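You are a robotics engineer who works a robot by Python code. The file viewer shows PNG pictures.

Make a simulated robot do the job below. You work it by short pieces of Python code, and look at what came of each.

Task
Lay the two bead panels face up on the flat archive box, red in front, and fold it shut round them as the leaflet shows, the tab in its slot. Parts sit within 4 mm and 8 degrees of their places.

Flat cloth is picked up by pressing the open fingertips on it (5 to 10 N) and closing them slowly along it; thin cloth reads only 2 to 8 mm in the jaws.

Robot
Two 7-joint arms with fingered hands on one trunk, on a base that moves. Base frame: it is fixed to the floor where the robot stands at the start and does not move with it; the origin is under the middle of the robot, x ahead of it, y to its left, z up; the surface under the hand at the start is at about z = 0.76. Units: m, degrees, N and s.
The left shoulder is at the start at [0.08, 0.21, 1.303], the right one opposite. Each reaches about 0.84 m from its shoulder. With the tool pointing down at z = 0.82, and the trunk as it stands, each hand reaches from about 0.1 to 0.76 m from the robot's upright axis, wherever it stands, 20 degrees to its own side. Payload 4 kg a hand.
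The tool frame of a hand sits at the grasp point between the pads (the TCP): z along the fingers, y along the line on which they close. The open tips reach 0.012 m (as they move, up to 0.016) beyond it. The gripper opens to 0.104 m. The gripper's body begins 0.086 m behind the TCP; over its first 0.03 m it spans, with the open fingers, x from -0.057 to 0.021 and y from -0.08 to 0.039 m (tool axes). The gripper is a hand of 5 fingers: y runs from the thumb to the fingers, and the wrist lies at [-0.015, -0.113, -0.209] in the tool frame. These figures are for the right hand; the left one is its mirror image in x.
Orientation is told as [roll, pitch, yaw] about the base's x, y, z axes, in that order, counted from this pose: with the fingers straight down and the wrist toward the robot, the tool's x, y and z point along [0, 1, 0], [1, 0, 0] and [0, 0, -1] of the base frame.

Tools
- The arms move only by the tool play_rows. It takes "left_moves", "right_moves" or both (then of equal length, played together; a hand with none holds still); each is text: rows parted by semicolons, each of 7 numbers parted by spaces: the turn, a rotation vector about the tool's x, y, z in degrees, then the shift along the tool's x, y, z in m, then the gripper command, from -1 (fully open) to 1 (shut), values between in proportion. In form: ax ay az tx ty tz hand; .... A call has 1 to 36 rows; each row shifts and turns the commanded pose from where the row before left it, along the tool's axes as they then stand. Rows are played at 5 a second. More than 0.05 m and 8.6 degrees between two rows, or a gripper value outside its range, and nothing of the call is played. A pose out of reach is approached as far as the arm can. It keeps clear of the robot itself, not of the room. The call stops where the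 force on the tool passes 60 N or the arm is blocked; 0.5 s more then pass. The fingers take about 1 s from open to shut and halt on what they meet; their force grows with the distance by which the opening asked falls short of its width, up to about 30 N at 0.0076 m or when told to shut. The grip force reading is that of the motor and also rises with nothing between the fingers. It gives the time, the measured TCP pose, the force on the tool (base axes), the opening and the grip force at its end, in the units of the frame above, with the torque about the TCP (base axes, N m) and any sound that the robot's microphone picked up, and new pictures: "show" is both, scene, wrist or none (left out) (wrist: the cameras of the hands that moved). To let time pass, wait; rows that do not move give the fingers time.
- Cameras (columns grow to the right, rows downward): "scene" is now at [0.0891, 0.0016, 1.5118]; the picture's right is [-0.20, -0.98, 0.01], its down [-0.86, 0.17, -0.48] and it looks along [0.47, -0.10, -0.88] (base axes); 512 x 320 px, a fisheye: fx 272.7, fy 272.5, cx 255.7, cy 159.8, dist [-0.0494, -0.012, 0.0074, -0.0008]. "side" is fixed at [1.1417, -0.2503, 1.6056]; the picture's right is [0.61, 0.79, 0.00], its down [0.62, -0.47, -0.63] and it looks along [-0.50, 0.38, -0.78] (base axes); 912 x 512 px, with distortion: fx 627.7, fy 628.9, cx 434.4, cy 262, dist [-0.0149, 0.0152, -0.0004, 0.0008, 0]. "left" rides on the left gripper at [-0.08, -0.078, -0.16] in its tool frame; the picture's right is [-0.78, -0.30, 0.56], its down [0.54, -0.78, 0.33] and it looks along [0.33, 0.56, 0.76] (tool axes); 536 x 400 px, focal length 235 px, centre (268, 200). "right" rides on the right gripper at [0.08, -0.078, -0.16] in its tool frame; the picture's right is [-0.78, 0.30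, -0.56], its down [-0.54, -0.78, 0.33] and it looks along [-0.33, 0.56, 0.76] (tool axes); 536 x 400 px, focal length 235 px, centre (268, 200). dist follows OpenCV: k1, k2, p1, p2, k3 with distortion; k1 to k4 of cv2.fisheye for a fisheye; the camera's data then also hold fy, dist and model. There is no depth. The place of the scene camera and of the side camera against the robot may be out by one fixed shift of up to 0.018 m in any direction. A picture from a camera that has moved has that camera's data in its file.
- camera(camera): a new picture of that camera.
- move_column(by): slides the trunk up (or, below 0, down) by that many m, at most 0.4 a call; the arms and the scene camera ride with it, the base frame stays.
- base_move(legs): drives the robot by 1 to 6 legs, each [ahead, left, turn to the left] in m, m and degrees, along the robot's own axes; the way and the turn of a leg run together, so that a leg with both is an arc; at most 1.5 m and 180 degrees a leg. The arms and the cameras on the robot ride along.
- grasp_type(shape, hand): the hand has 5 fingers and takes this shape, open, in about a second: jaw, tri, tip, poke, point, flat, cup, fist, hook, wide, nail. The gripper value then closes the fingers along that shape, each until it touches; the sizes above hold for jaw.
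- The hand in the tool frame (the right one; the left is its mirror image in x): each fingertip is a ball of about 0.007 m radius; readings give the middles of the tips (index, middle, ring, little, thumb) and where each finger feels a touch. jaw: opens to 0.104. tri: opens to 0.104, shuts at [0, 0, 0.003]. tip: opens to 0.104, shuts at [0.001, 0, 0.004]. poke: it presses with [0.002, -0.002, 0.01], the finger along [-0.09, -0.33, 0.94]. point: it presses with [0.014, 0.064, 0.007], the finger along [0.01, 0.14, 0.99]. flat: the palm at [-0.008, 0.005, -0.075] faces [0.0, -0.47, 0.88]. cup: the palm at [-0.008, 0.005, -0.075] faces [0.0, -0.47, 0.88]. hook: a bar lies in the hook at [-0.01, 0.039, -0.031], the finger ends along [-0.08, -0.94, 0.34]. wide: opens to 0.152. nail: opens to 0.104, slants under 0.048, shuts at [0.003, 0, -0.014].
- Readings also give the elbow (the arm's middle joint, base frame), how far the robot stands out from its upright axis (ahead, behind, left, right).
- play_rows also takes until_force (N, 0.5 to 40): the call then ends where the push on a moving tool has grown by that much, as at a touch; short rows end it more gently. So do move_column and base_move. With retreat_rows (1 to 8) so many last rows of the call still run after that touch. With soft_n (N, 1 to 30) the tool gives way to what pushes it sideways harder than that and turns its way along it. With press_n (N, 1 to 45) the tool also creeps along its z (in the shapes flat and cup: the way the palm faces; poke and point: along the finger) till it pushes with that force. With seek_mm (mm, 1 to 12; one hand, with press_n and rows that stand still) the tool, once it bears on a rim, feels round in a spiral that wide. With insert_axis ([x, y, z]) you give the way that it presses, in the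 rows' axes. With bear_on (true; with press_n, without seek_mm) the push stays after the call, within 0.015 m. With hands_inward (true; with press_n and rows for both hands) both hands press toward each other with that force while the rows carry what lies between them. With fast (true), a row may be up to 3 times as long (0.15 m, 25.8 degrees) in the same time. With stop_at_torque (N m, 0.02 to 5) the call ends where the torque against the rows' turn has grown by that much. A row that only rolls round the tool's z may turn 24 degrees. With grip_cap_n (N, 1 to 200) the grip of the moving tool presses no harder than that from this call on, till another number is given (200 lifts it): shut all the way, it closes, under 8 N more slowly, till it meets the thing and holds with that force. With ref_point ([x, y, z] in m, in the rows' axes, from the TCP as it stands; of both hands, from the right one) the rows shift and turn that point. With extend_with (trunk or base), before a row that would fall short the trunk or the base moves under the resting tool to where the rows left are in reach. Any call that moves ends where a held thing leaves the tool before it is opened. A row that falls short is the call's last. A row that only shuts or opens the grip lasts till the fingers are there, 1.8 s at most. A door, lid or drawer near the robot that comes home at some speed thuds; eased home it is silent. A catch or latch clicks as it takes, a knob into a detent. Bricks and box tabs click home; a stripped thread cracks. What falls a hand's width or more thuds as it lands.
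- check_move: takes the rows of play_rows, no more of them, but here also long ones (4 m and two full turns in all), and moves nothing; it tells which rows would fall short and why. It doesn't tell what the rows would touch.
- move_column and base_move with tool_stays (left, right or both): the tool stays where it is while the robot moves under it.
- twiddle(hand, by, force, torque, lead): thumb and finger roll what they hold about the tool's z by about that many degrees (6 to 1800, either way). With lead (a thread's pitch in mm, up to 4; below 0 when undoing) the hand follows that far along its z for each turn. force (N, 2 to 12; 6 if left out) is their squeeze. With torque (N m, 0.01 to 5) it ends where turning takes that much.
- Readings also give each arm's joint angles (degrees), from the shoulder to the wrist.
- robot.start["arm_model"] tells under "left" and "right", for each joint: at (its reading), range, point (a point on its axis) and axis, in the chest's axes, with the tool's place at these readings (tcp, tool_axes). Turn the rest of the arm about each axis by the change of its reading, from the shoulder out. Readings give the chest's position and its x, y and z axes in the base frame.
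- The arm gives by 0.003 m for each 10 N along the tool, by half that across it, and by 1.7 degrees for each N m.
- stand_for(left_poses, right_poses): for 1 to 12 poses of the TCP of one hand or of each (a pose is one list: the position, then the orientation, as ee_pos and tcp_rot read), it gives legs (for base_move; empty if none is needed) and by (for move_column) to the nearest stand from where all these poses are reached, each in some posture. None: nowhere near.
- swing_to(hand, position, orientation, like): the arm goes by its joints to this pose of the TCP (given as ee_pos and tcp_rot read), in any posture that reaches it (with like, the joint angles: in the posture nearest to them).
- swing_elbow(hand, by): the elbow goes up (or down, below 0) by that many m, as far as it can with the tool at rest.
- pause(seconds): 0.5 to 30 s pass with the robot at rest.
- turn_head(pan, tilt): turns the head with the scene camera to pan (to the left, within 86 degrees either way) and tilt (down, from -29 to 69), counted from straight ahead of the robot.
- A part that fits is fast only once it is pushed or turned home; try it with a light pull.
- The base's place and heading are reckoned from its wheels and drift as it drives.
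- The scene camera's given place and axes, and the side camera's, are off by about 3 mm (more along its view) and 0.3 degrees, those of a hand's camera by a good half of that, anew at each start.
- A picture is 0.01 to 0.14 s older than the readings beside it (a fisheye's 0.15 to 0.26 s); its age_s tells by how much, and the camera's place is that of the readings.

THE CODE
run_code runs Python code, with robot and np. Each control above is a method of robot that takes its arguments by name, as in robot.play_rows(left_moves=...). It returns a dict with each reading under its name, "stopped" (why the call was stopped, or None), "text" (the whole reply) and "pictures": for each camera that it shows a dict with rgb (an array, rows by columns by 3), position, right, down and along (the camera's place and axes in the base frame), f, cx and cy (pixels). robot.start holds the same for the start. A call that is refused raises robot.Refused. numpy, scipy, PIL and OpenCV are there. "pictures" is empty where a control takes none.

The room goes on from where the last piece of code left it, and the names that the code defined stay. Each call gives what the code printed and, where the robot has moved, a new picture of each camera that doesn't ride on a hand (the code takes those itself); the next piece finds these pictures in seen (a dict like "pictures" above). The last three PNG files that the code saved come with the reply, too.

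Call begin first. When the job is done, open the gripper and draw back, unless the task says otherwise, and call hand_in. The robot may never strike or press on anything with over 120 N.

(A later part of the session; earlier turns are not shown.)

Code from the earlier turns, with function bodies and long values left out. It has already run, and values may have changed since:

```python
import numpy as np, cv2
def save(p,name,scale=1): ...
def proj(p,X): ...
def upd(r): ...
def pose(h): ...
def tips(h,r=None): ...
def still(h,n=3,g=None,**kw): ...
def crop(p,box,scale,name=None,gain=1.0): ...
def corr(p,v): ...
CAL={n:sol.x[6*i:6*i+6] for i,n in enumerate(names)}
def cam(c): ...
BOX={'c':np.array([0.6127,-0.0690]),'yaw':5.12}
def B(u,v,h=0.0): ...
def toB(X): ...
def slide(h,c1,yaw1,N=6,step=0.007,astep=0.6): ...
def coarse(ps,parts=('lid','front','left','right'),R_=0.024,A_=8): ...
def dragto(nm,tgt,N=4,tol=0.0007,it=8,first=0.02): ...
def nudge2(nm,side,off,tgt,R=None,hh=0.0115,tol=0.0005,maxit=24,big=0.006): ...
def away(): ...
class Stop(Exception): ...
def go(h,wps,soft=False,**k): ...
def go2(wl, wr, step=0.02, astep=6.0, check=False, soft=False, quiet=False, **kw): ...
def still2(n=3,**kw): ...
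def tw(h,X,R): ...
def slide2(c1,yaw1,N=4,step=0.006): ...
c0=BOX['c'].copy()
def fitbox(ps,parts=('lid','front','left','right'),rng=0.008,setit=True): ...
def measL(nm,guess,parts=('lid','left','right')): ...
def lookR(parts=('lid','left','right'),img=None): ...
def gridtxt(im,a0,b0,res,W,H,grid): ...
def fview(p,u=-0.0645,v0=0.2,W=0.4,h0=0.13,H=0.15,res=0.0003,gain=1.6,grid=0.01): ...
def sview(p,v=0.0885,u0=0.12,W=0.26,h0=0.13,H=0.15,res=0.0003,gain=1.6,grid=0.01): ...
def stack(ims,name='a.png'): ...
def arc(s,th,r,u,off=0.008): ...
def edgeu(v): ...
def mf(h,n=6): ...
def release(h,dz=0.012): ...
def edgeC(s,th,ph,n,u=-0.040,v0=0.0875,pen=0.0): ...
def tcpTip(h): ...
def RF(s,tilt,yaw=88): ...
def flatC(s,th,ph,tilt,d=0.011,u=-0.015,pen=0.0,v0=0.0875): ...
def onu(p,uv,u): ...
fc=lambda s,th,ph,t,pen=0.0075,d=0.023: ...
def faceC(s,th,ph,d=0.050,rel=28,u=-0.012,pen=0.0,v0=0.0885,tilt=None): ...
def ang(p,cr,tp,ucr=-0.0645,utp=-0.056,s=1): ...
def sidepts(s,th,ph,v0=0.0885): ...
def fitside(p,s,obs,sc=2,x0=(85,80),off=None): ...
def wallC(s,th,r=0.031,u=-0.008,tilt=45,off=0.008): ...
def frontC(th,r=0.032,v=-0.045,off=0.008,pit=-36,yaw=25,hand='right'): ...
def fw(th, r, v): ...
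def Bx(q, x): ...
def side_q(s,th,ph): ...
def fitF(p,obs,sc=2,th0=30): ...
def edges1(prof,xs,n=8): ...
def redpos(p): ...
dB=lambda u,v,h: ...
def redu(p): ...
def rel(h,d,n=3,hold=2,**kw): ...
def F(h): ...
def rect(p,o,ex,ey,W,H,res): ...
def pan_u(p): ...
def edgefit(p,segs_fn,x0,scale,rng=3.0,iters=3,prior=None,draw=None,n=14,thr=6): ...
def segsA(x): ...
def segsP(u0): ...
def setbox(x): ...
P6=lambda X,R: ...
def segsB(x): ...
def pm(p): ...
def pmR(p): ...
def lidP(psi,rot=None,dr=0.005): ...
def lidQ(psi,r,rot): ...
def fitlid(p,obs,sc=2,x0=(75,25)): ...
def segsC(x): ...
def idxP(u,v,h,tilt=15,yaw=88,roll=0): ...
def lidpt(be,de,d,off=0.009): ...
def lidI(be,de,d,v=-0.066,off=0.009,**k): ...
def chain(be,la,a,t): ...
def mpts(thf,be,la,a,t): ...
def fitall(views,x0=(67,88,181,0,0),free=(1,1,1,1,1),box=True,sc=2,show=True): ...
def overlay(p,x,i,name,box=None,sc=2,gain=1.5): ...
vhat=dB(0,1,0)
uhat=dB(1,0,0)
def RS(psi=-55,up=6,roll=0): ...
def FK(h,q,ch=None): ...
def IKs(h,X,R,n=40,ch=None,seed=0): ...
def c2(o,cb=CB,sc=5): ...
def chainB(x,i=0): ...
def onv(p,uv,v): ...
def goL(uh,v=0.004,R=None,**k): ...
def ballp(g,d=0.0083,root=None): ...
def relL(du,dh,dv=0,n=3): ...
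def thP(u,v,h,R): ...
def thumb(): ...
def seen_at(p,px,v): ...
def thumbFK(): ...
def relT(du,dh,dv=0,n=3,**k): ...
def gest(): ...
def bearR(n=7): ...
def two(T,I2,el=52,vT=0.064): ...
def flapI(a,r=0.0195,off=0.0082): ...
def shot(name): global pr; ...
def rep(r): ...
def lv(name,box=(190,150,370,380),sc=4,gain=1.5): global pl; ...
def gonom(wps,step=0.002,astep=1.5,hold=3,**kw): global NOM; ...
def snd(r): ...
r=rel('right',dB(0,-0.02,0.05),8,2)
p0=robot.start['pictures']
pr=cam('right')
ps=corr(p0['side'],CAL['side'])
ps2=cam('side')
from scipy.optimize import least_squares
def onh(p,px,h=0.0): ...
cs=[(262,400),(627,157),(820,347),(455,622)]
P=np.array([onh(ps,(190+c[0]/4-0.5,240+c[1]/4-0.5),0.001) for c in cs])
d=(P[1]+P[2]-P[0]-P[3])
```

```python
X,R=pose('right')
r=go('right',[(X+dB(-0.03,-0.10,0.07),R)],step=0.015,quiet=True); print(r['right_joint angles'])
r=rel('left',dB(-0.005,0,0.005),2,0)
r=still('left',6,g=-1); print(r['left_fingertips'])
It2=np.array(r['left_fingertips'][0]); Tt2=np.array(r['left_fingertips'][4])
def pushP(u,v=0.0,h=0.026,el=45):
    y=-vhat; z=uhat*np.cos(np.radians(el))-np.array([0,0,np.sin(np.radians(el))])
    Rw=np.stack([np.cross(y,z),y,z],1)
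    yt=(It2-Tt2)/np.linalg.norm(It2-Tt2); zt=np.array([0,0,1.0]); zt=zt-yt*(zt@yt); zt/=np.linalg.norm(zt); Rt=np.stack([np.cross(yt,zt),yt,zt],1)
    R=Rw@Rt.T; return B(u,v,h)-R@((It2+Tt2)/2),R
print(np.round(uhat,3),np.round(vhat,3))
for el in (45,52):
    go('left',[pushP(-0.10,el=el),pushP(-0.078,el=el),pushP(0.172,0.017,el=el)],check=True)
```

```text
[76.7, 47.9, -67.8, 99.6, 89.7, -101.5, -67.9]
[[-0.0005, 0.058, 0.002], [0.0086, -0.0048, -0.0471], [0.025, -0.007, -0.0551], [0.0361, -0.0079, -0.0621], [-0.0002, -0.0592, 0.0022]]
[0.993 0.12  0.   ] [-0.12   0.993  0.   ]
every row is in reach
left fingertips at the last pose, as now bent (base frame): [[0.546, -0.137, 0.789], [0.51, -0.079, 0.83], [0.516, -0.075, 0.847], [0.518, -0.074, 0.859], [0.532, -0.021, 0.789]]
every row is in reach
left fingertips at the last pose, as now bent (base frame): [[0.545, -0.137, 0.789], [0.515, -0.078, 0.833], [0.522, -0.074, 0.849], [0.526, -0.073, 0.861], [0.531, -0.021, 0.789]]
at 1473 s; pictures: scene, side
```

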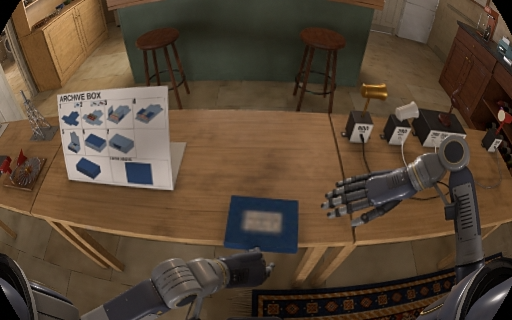

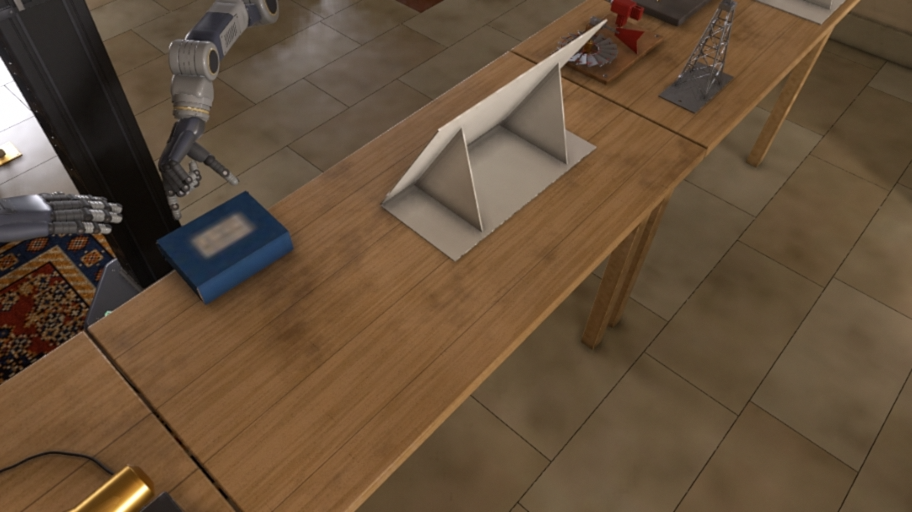

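```python
r=go('left',[pushP(-0.10,v=-0.002,el=50)],step=0.005,astep=2,quiet=True); rep(r)
pl=cam('left'); save(pl,'l.png',2); lv('l2.png',box=(190,110,400,400),sc=4)
```

```text
F L [ 0.9 -0.3  0.3] R [ 1.  -0.9  0.2] stopped None
idx [-100.1  -63.3   26.8] thumb [-99.1  53.9  25.9] joints [-64.1, -20.7, 17.9, 114.6, -166.4, 43.7, 116.1] touch None
at 1479 s; pictures: scene, side, l.png, l2.png
```

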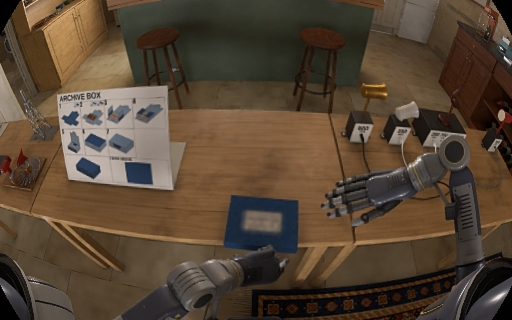

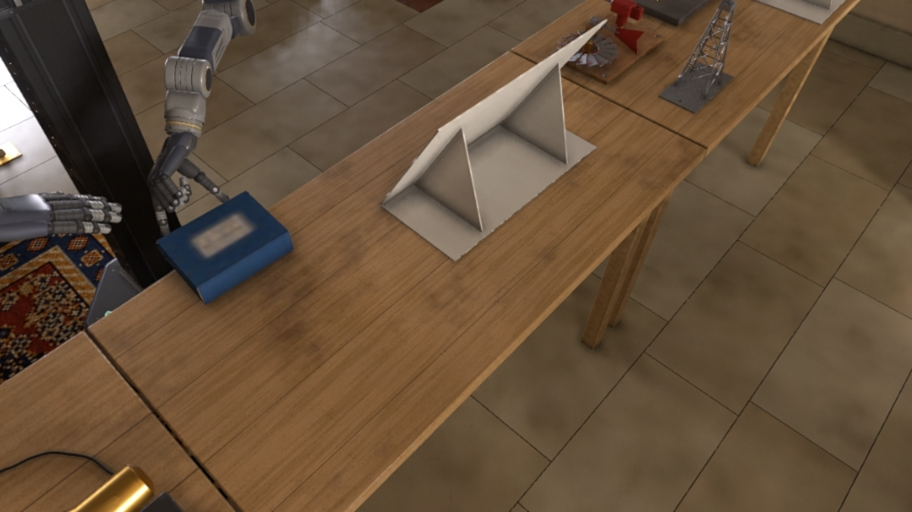

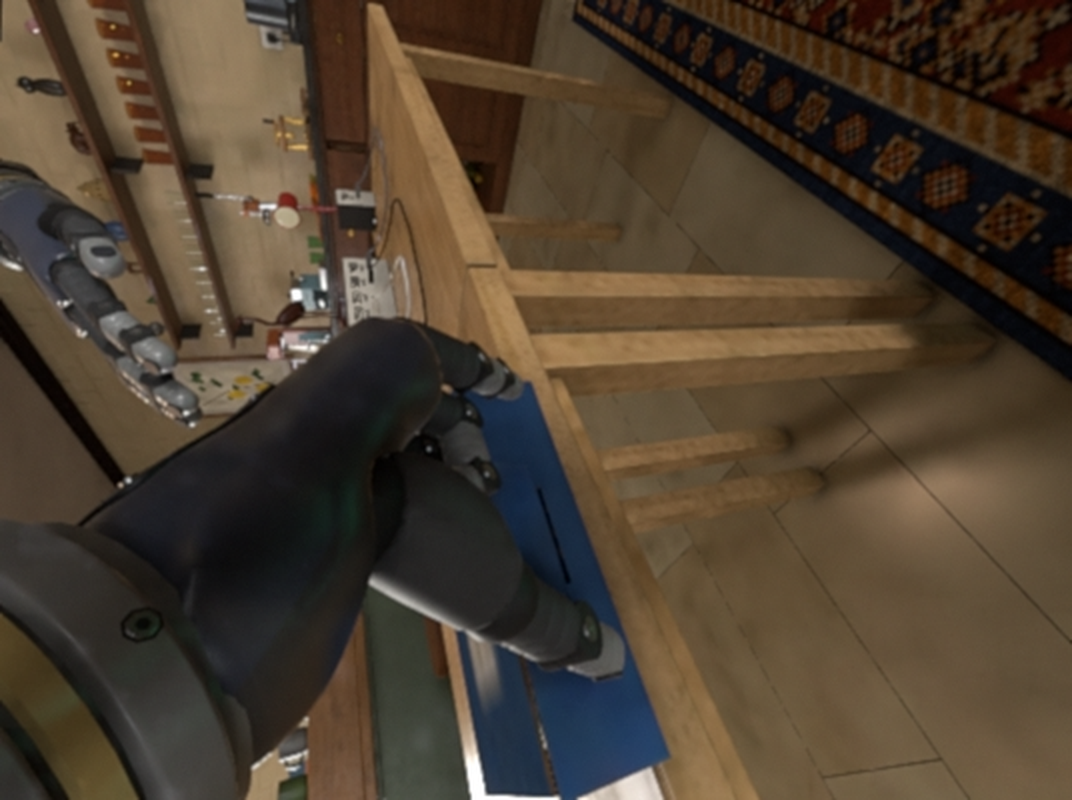

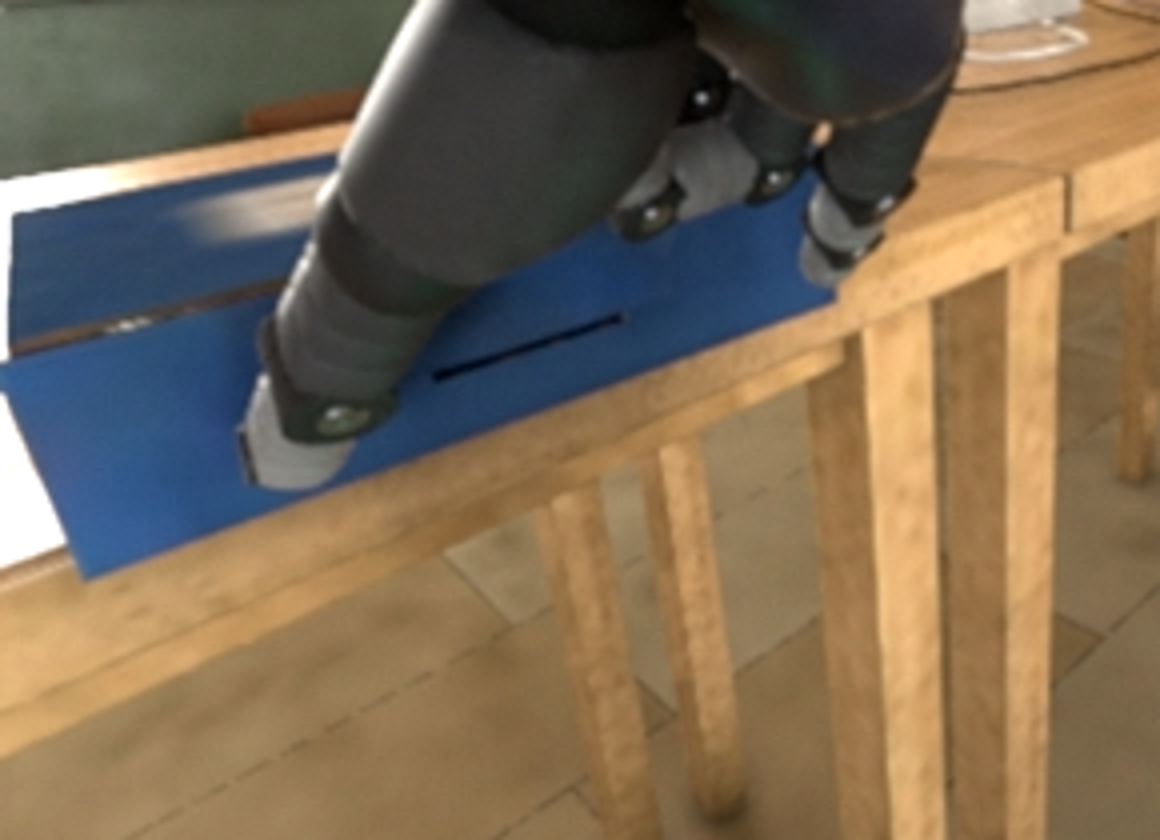

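```python
r=rel('left',dB(0.018,0.002,0),6,2); rep(r)
r=rel('left',dB(0.05,0.003,0),28,2,until_force=4); rep(r); snd(r)
lv('l2.png',box=(190,110,400,400),sc=4)
pr=cam('right'); save(pr,'r.png',2)
```

```text
F L [-0.29  0.2  -0.06] R [ 0.2  -0.04  0.1 ] stopped None
idx [-82.9 -61.2  27.3] thumb [-82.9  56.   27.1] joints [-64.5, -18.1, 21.0, 112.9, -164.6, 44.9, 113.1] touch None
F L [-0.21 -0.36  0.25] R [-0.29  0.29  0.  ] stopped None
idx [-30.9 -57.3  27.4] thumb [-30.8  60.6  27.5] joints [-66.5, -9.1, 32.6, 106.2, -156.4, 49.9, 100.7] touch None
['t: 1489.4', 'stops so far: 1']
at 1491 s; pictures: scene, side, l2.png, r.png
```

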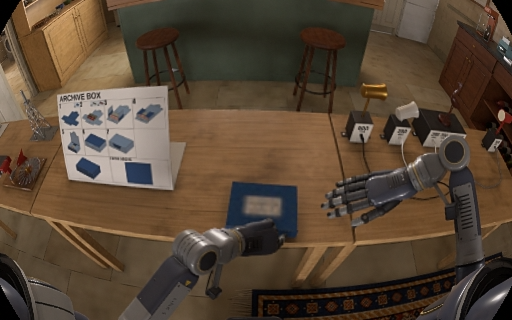

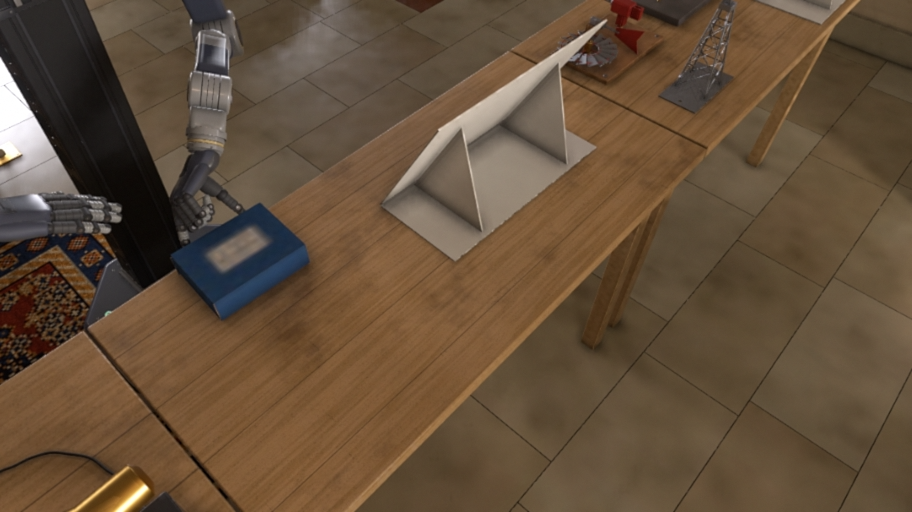

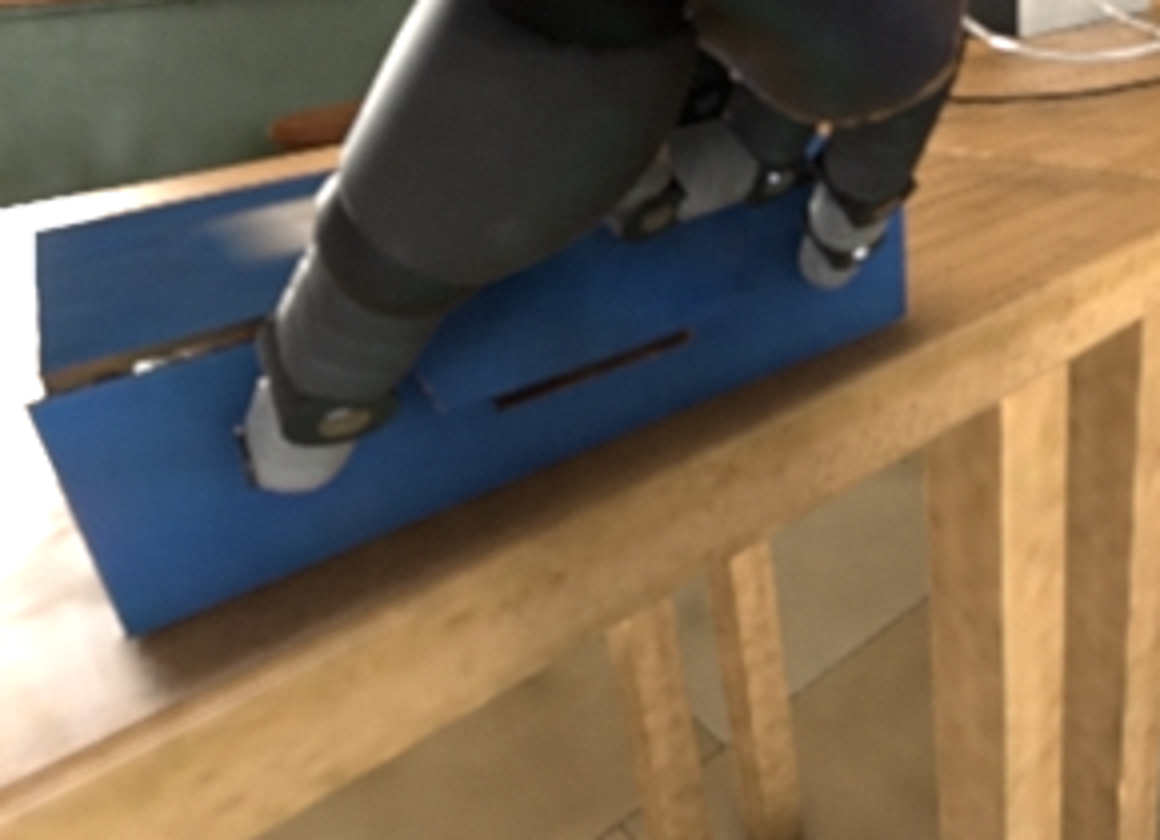

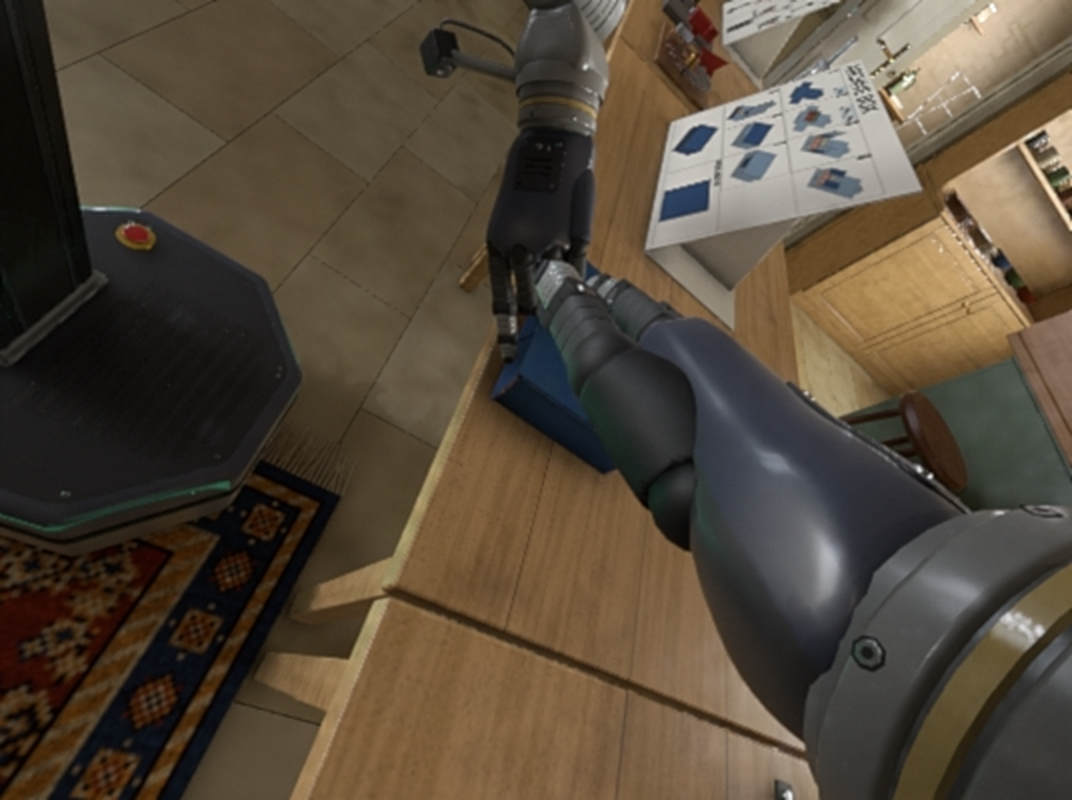

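```python
r=rel('left',dB(0.10,0.006,0),34,2,until_force=4); rep(r); snd(r)
print(np.round(toB(np.array(r['left_elbow'])),3))
lv('l2.png',box=(190,110,400,400),sc=4)
```

```text
F L [-0.54 -0.24 -0.1 ] R [-0.11 -0.12  0.27] stopped None
idx [ 70.5 -50.1  23.8] thumb [70.2 67.9 24.1] joints [-55.9, 12.7, 41.9, 89.3, -153.1, 60.0, 77.5] touch [[0.0048, 0.0595, 0.0062], None, None, None, None]
['t: 1500.9', 'stops so far: 1']
[-0.344  0.144  0.132]
at 1501 s; pictures: scene, side, l2.png
```

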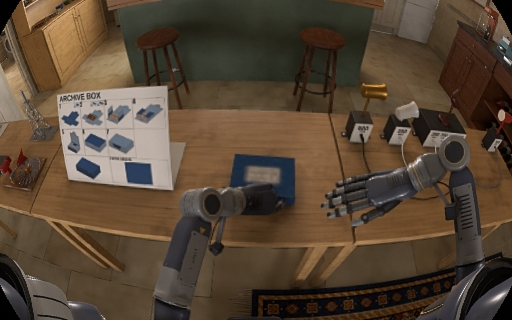

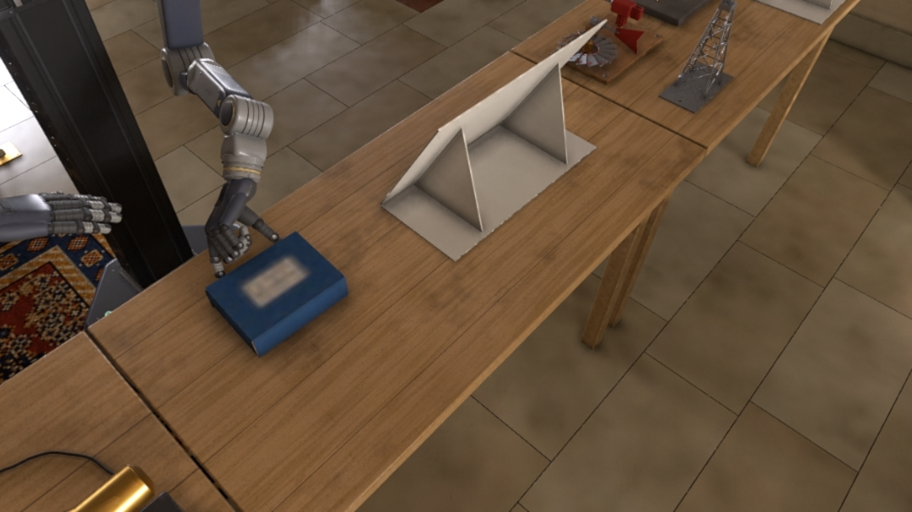

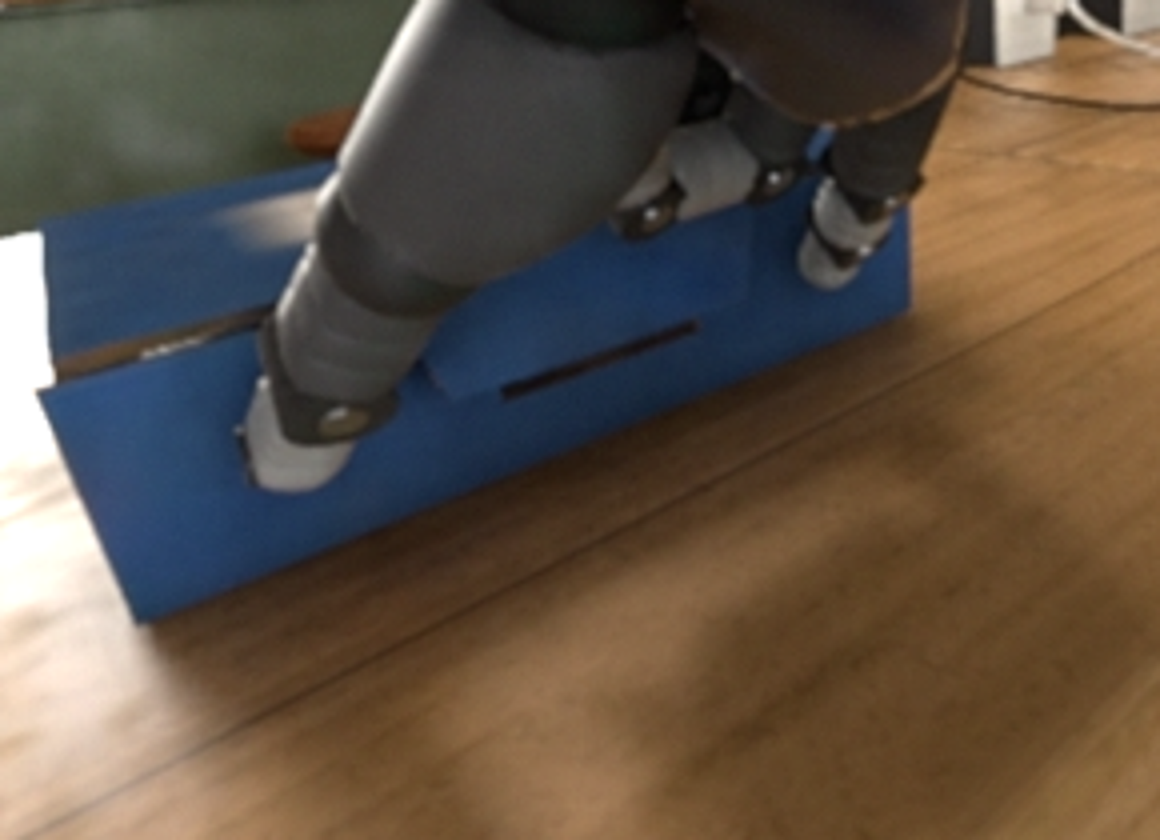

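```python
r=rel('left',dB(0.095,0.005,0.003),34,2,until_force=4); rep(r); snd(r)
print(np.round(toB(np.array(r['left_elbow'])),3))
r=rel('left',dB(-0.03,0,0.003),10,2); rep(r); snd(r)
lv('l2.png',box=(190,110,400,400),sc=4)
```

```text
F L [-0.36 -0.37 -0.48] R [-0.04 -0.24 -0.31] stopped None
idx [161.6 -48.5  30.5] thumb [161.9  70.1  29.4] joints [-42.6, 32.2, 42.7, 68.6, -158.4, 61.9, 64.7] touch None
['t: 1510.8', 'stops so far: 1']
[-0.257  0.091  0.163]
F L [-0.12  0.32  0.37] R [0.21 0.18 0.05] stopped None
idx [132.2 -47.8  33.5] thumb [132.5  70.8  32.4] joints [-46.8, 26.4, 42.7, 76.6, -156.8, 63.1, 68.6] touch None
['t: 1513.5', 'stops so far: 1']
at 1514 s; pictures: scene, side, l2.png
```

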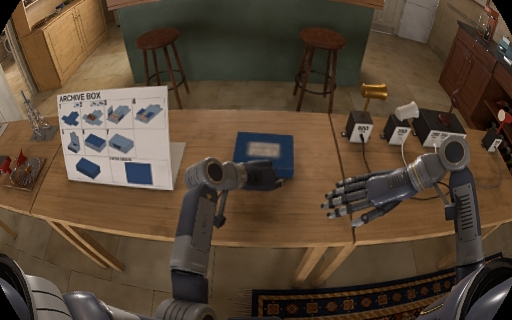

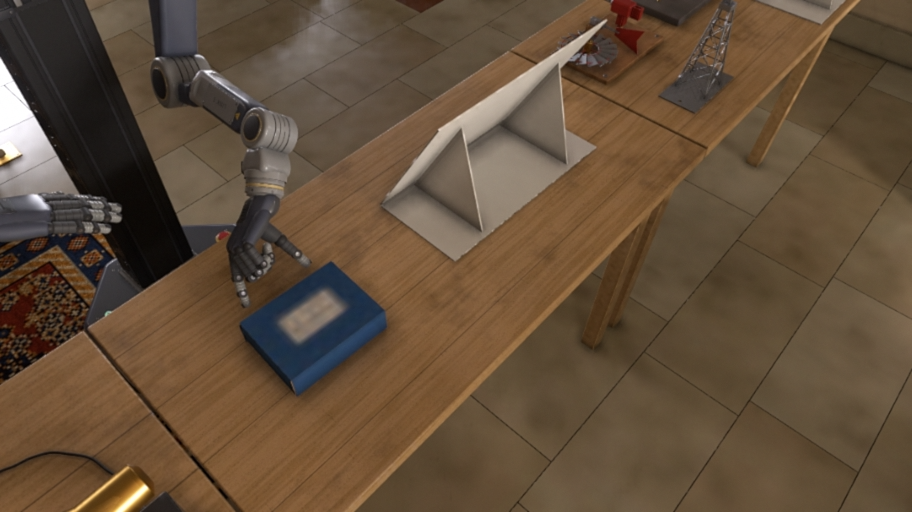

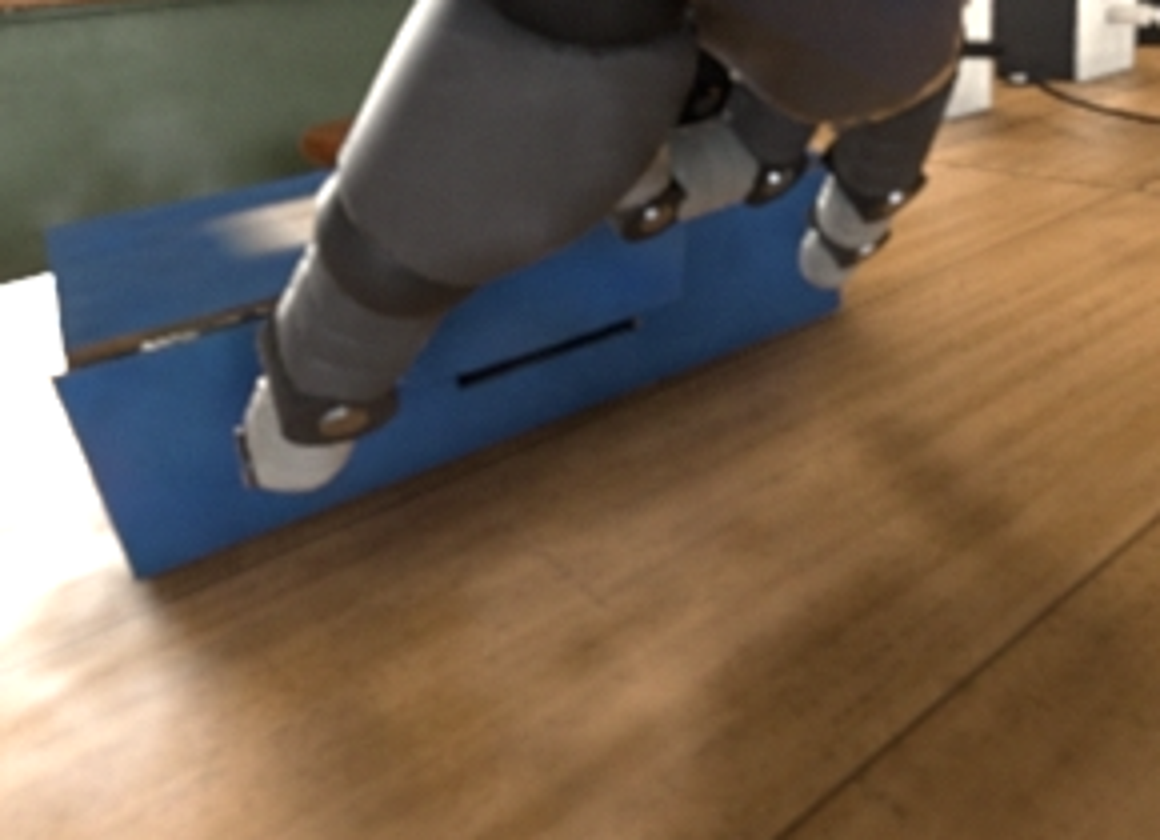

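```python
r=rel('left',dB(-0.06,0.03,0.02),8,2); rep(r)
lv('l1.png',box=(190,130,390,400),sc=4)
r=rel('left',dB(-0.08,0.04,0.10),12,2); rep(r)
r=still('right',6,g=-1)
r=upd(robot.pause(seconds=10)); snd(r)
print(r['left_width'],r['right_width'],r['right_shape'],r['left_ee_pos'],r['right_ee_pos'])
ps2=cam('side'); crop(ps2,(225,245,405,405),6,'s1.png',gain=1.3)
pc=cam('scene'); crop(pc,(205,110,325,200),8,'c1.png',gain=1.5);
```

```text
F L [-0.12  0.07  0.29] R [ 0.2 -0.1  0. ] stopped None
idx [ 75.2 -16.9  54.2] thumb [ 75.5 101.7  53.1] joints [-52.7, 14.6, 45.3, 93.9, -152.2, 68.6, 74.4] touch None
F L [-0.27 -0.03  0.38] R [ 0.26 -0.08  0.23] stopped None
idx [ -6.9  23.8 154.9] thumb [ -6.6 142.4 153.8] joints [-51.1, 8.4, 44.6, 121.7, -149.9, 89.1, 86.5] touch None
['t: 1533.6', 'stops so far: 1']
0.0916 0.0 flat [0.3512, -0.0338, 0.9163] [0.3566, -0.349, 0.9155]
at 1535 s; pictures: scene, side, l1.png, s1.png, c1.png
```

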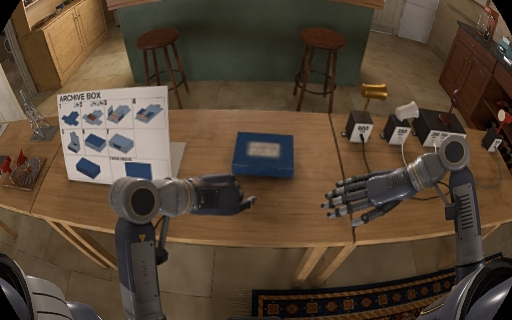

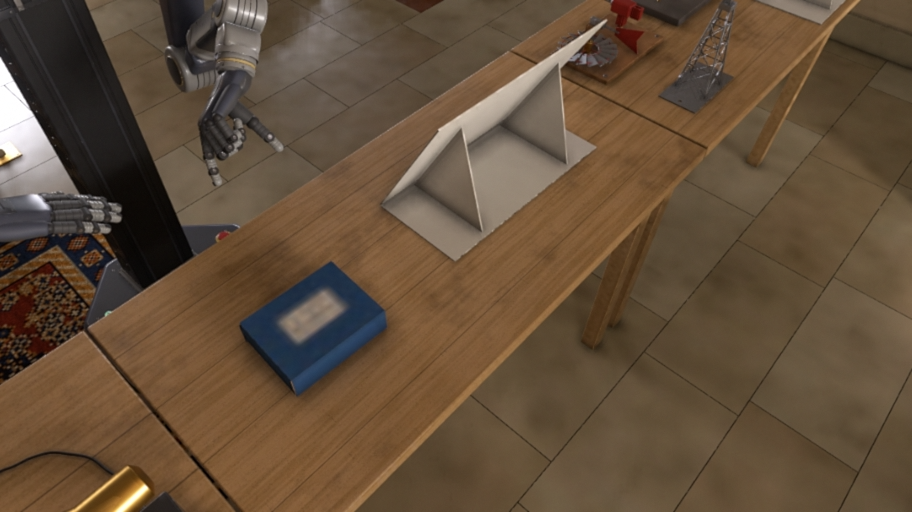

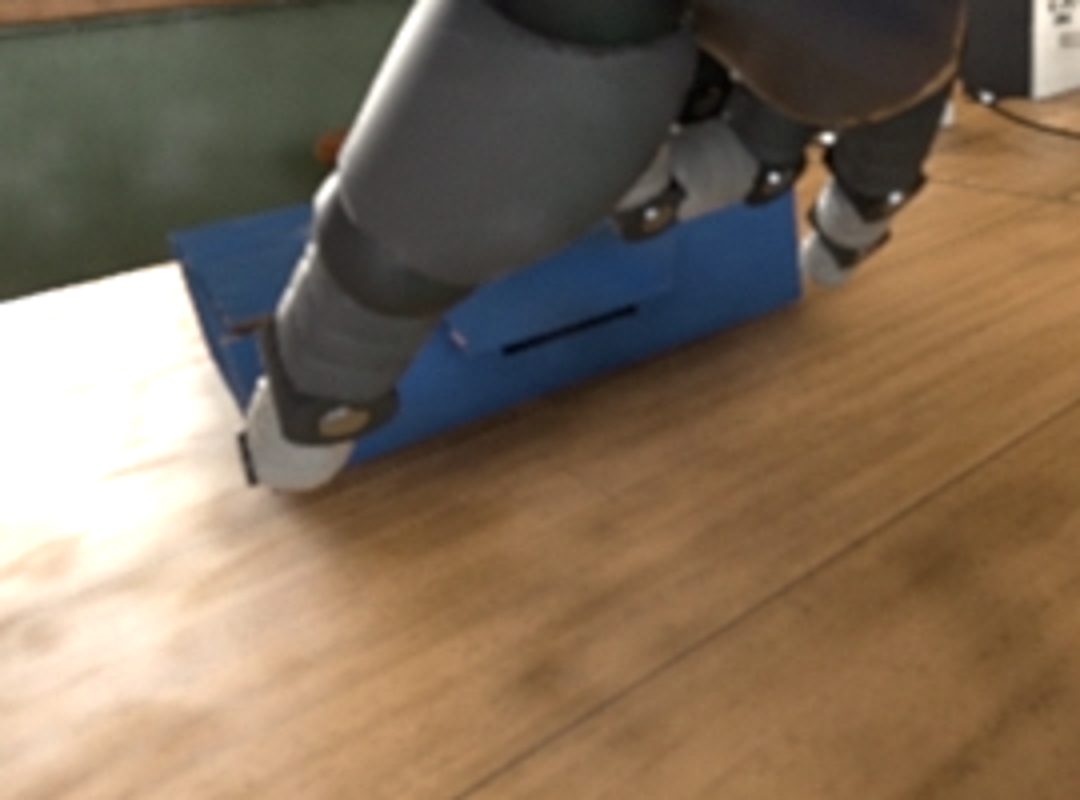

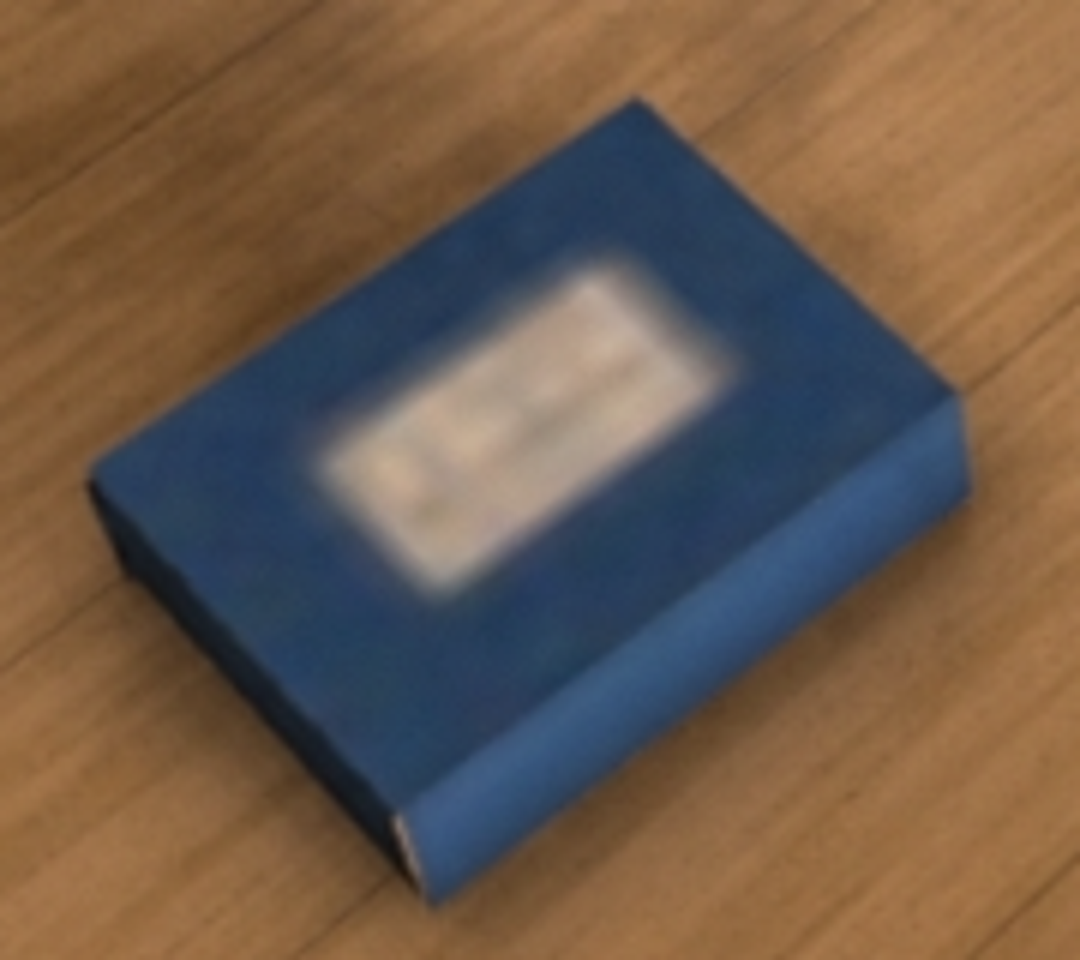

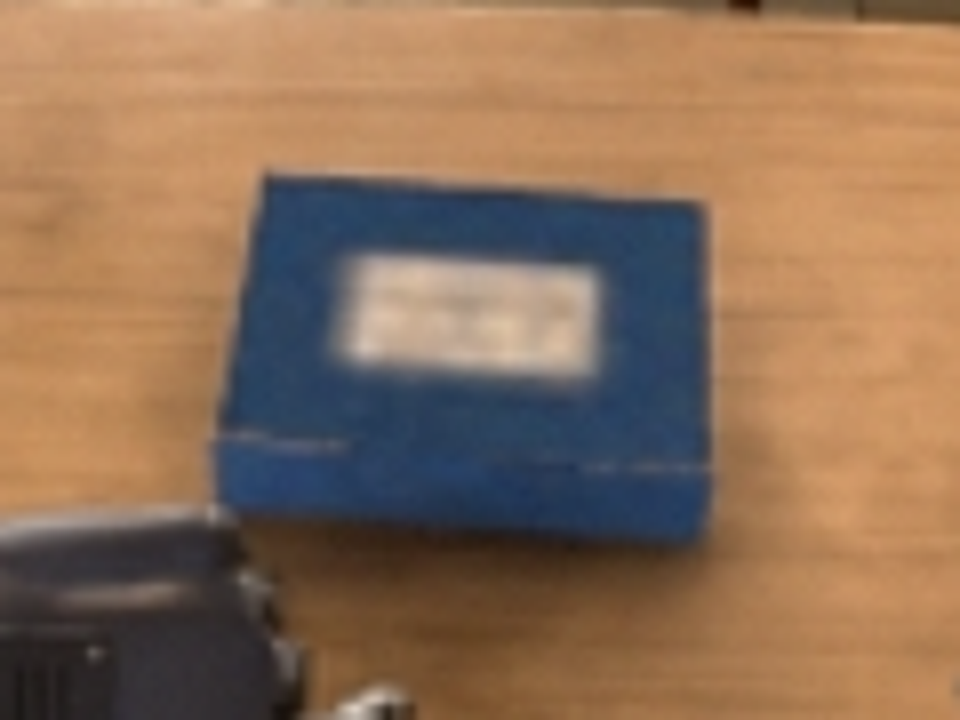

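```python
r=upd(robot.grasp_type(shape='jaw',hand='right')); print(r['stopped'],r['right_width'],r['right_wrist_force'])
r=upd(robot.pause(seconds=2)); snd(r); print(r['left_width'],r['right_width'],r.get('left_touch'),r.get('right_touch'))
```

```text
None 0.0978 [0.9, 0.1, -0.5]
['t: 1540.0', 'stops so far: 1']
0.0916 0.0955 None None
at 1540 s; pictures: scene, side
```

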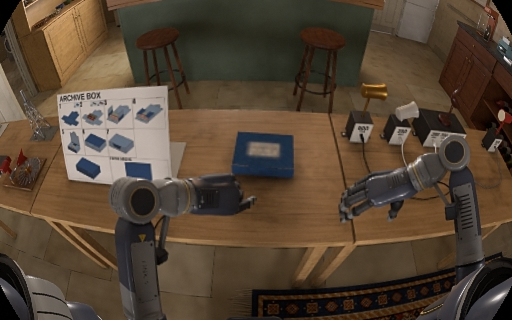

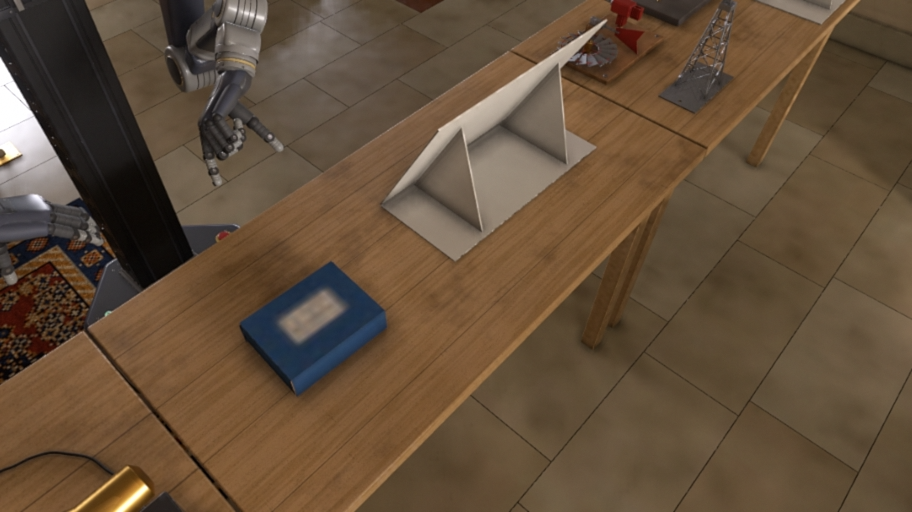

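Request:
hand_in()

```text
Handed in.
```

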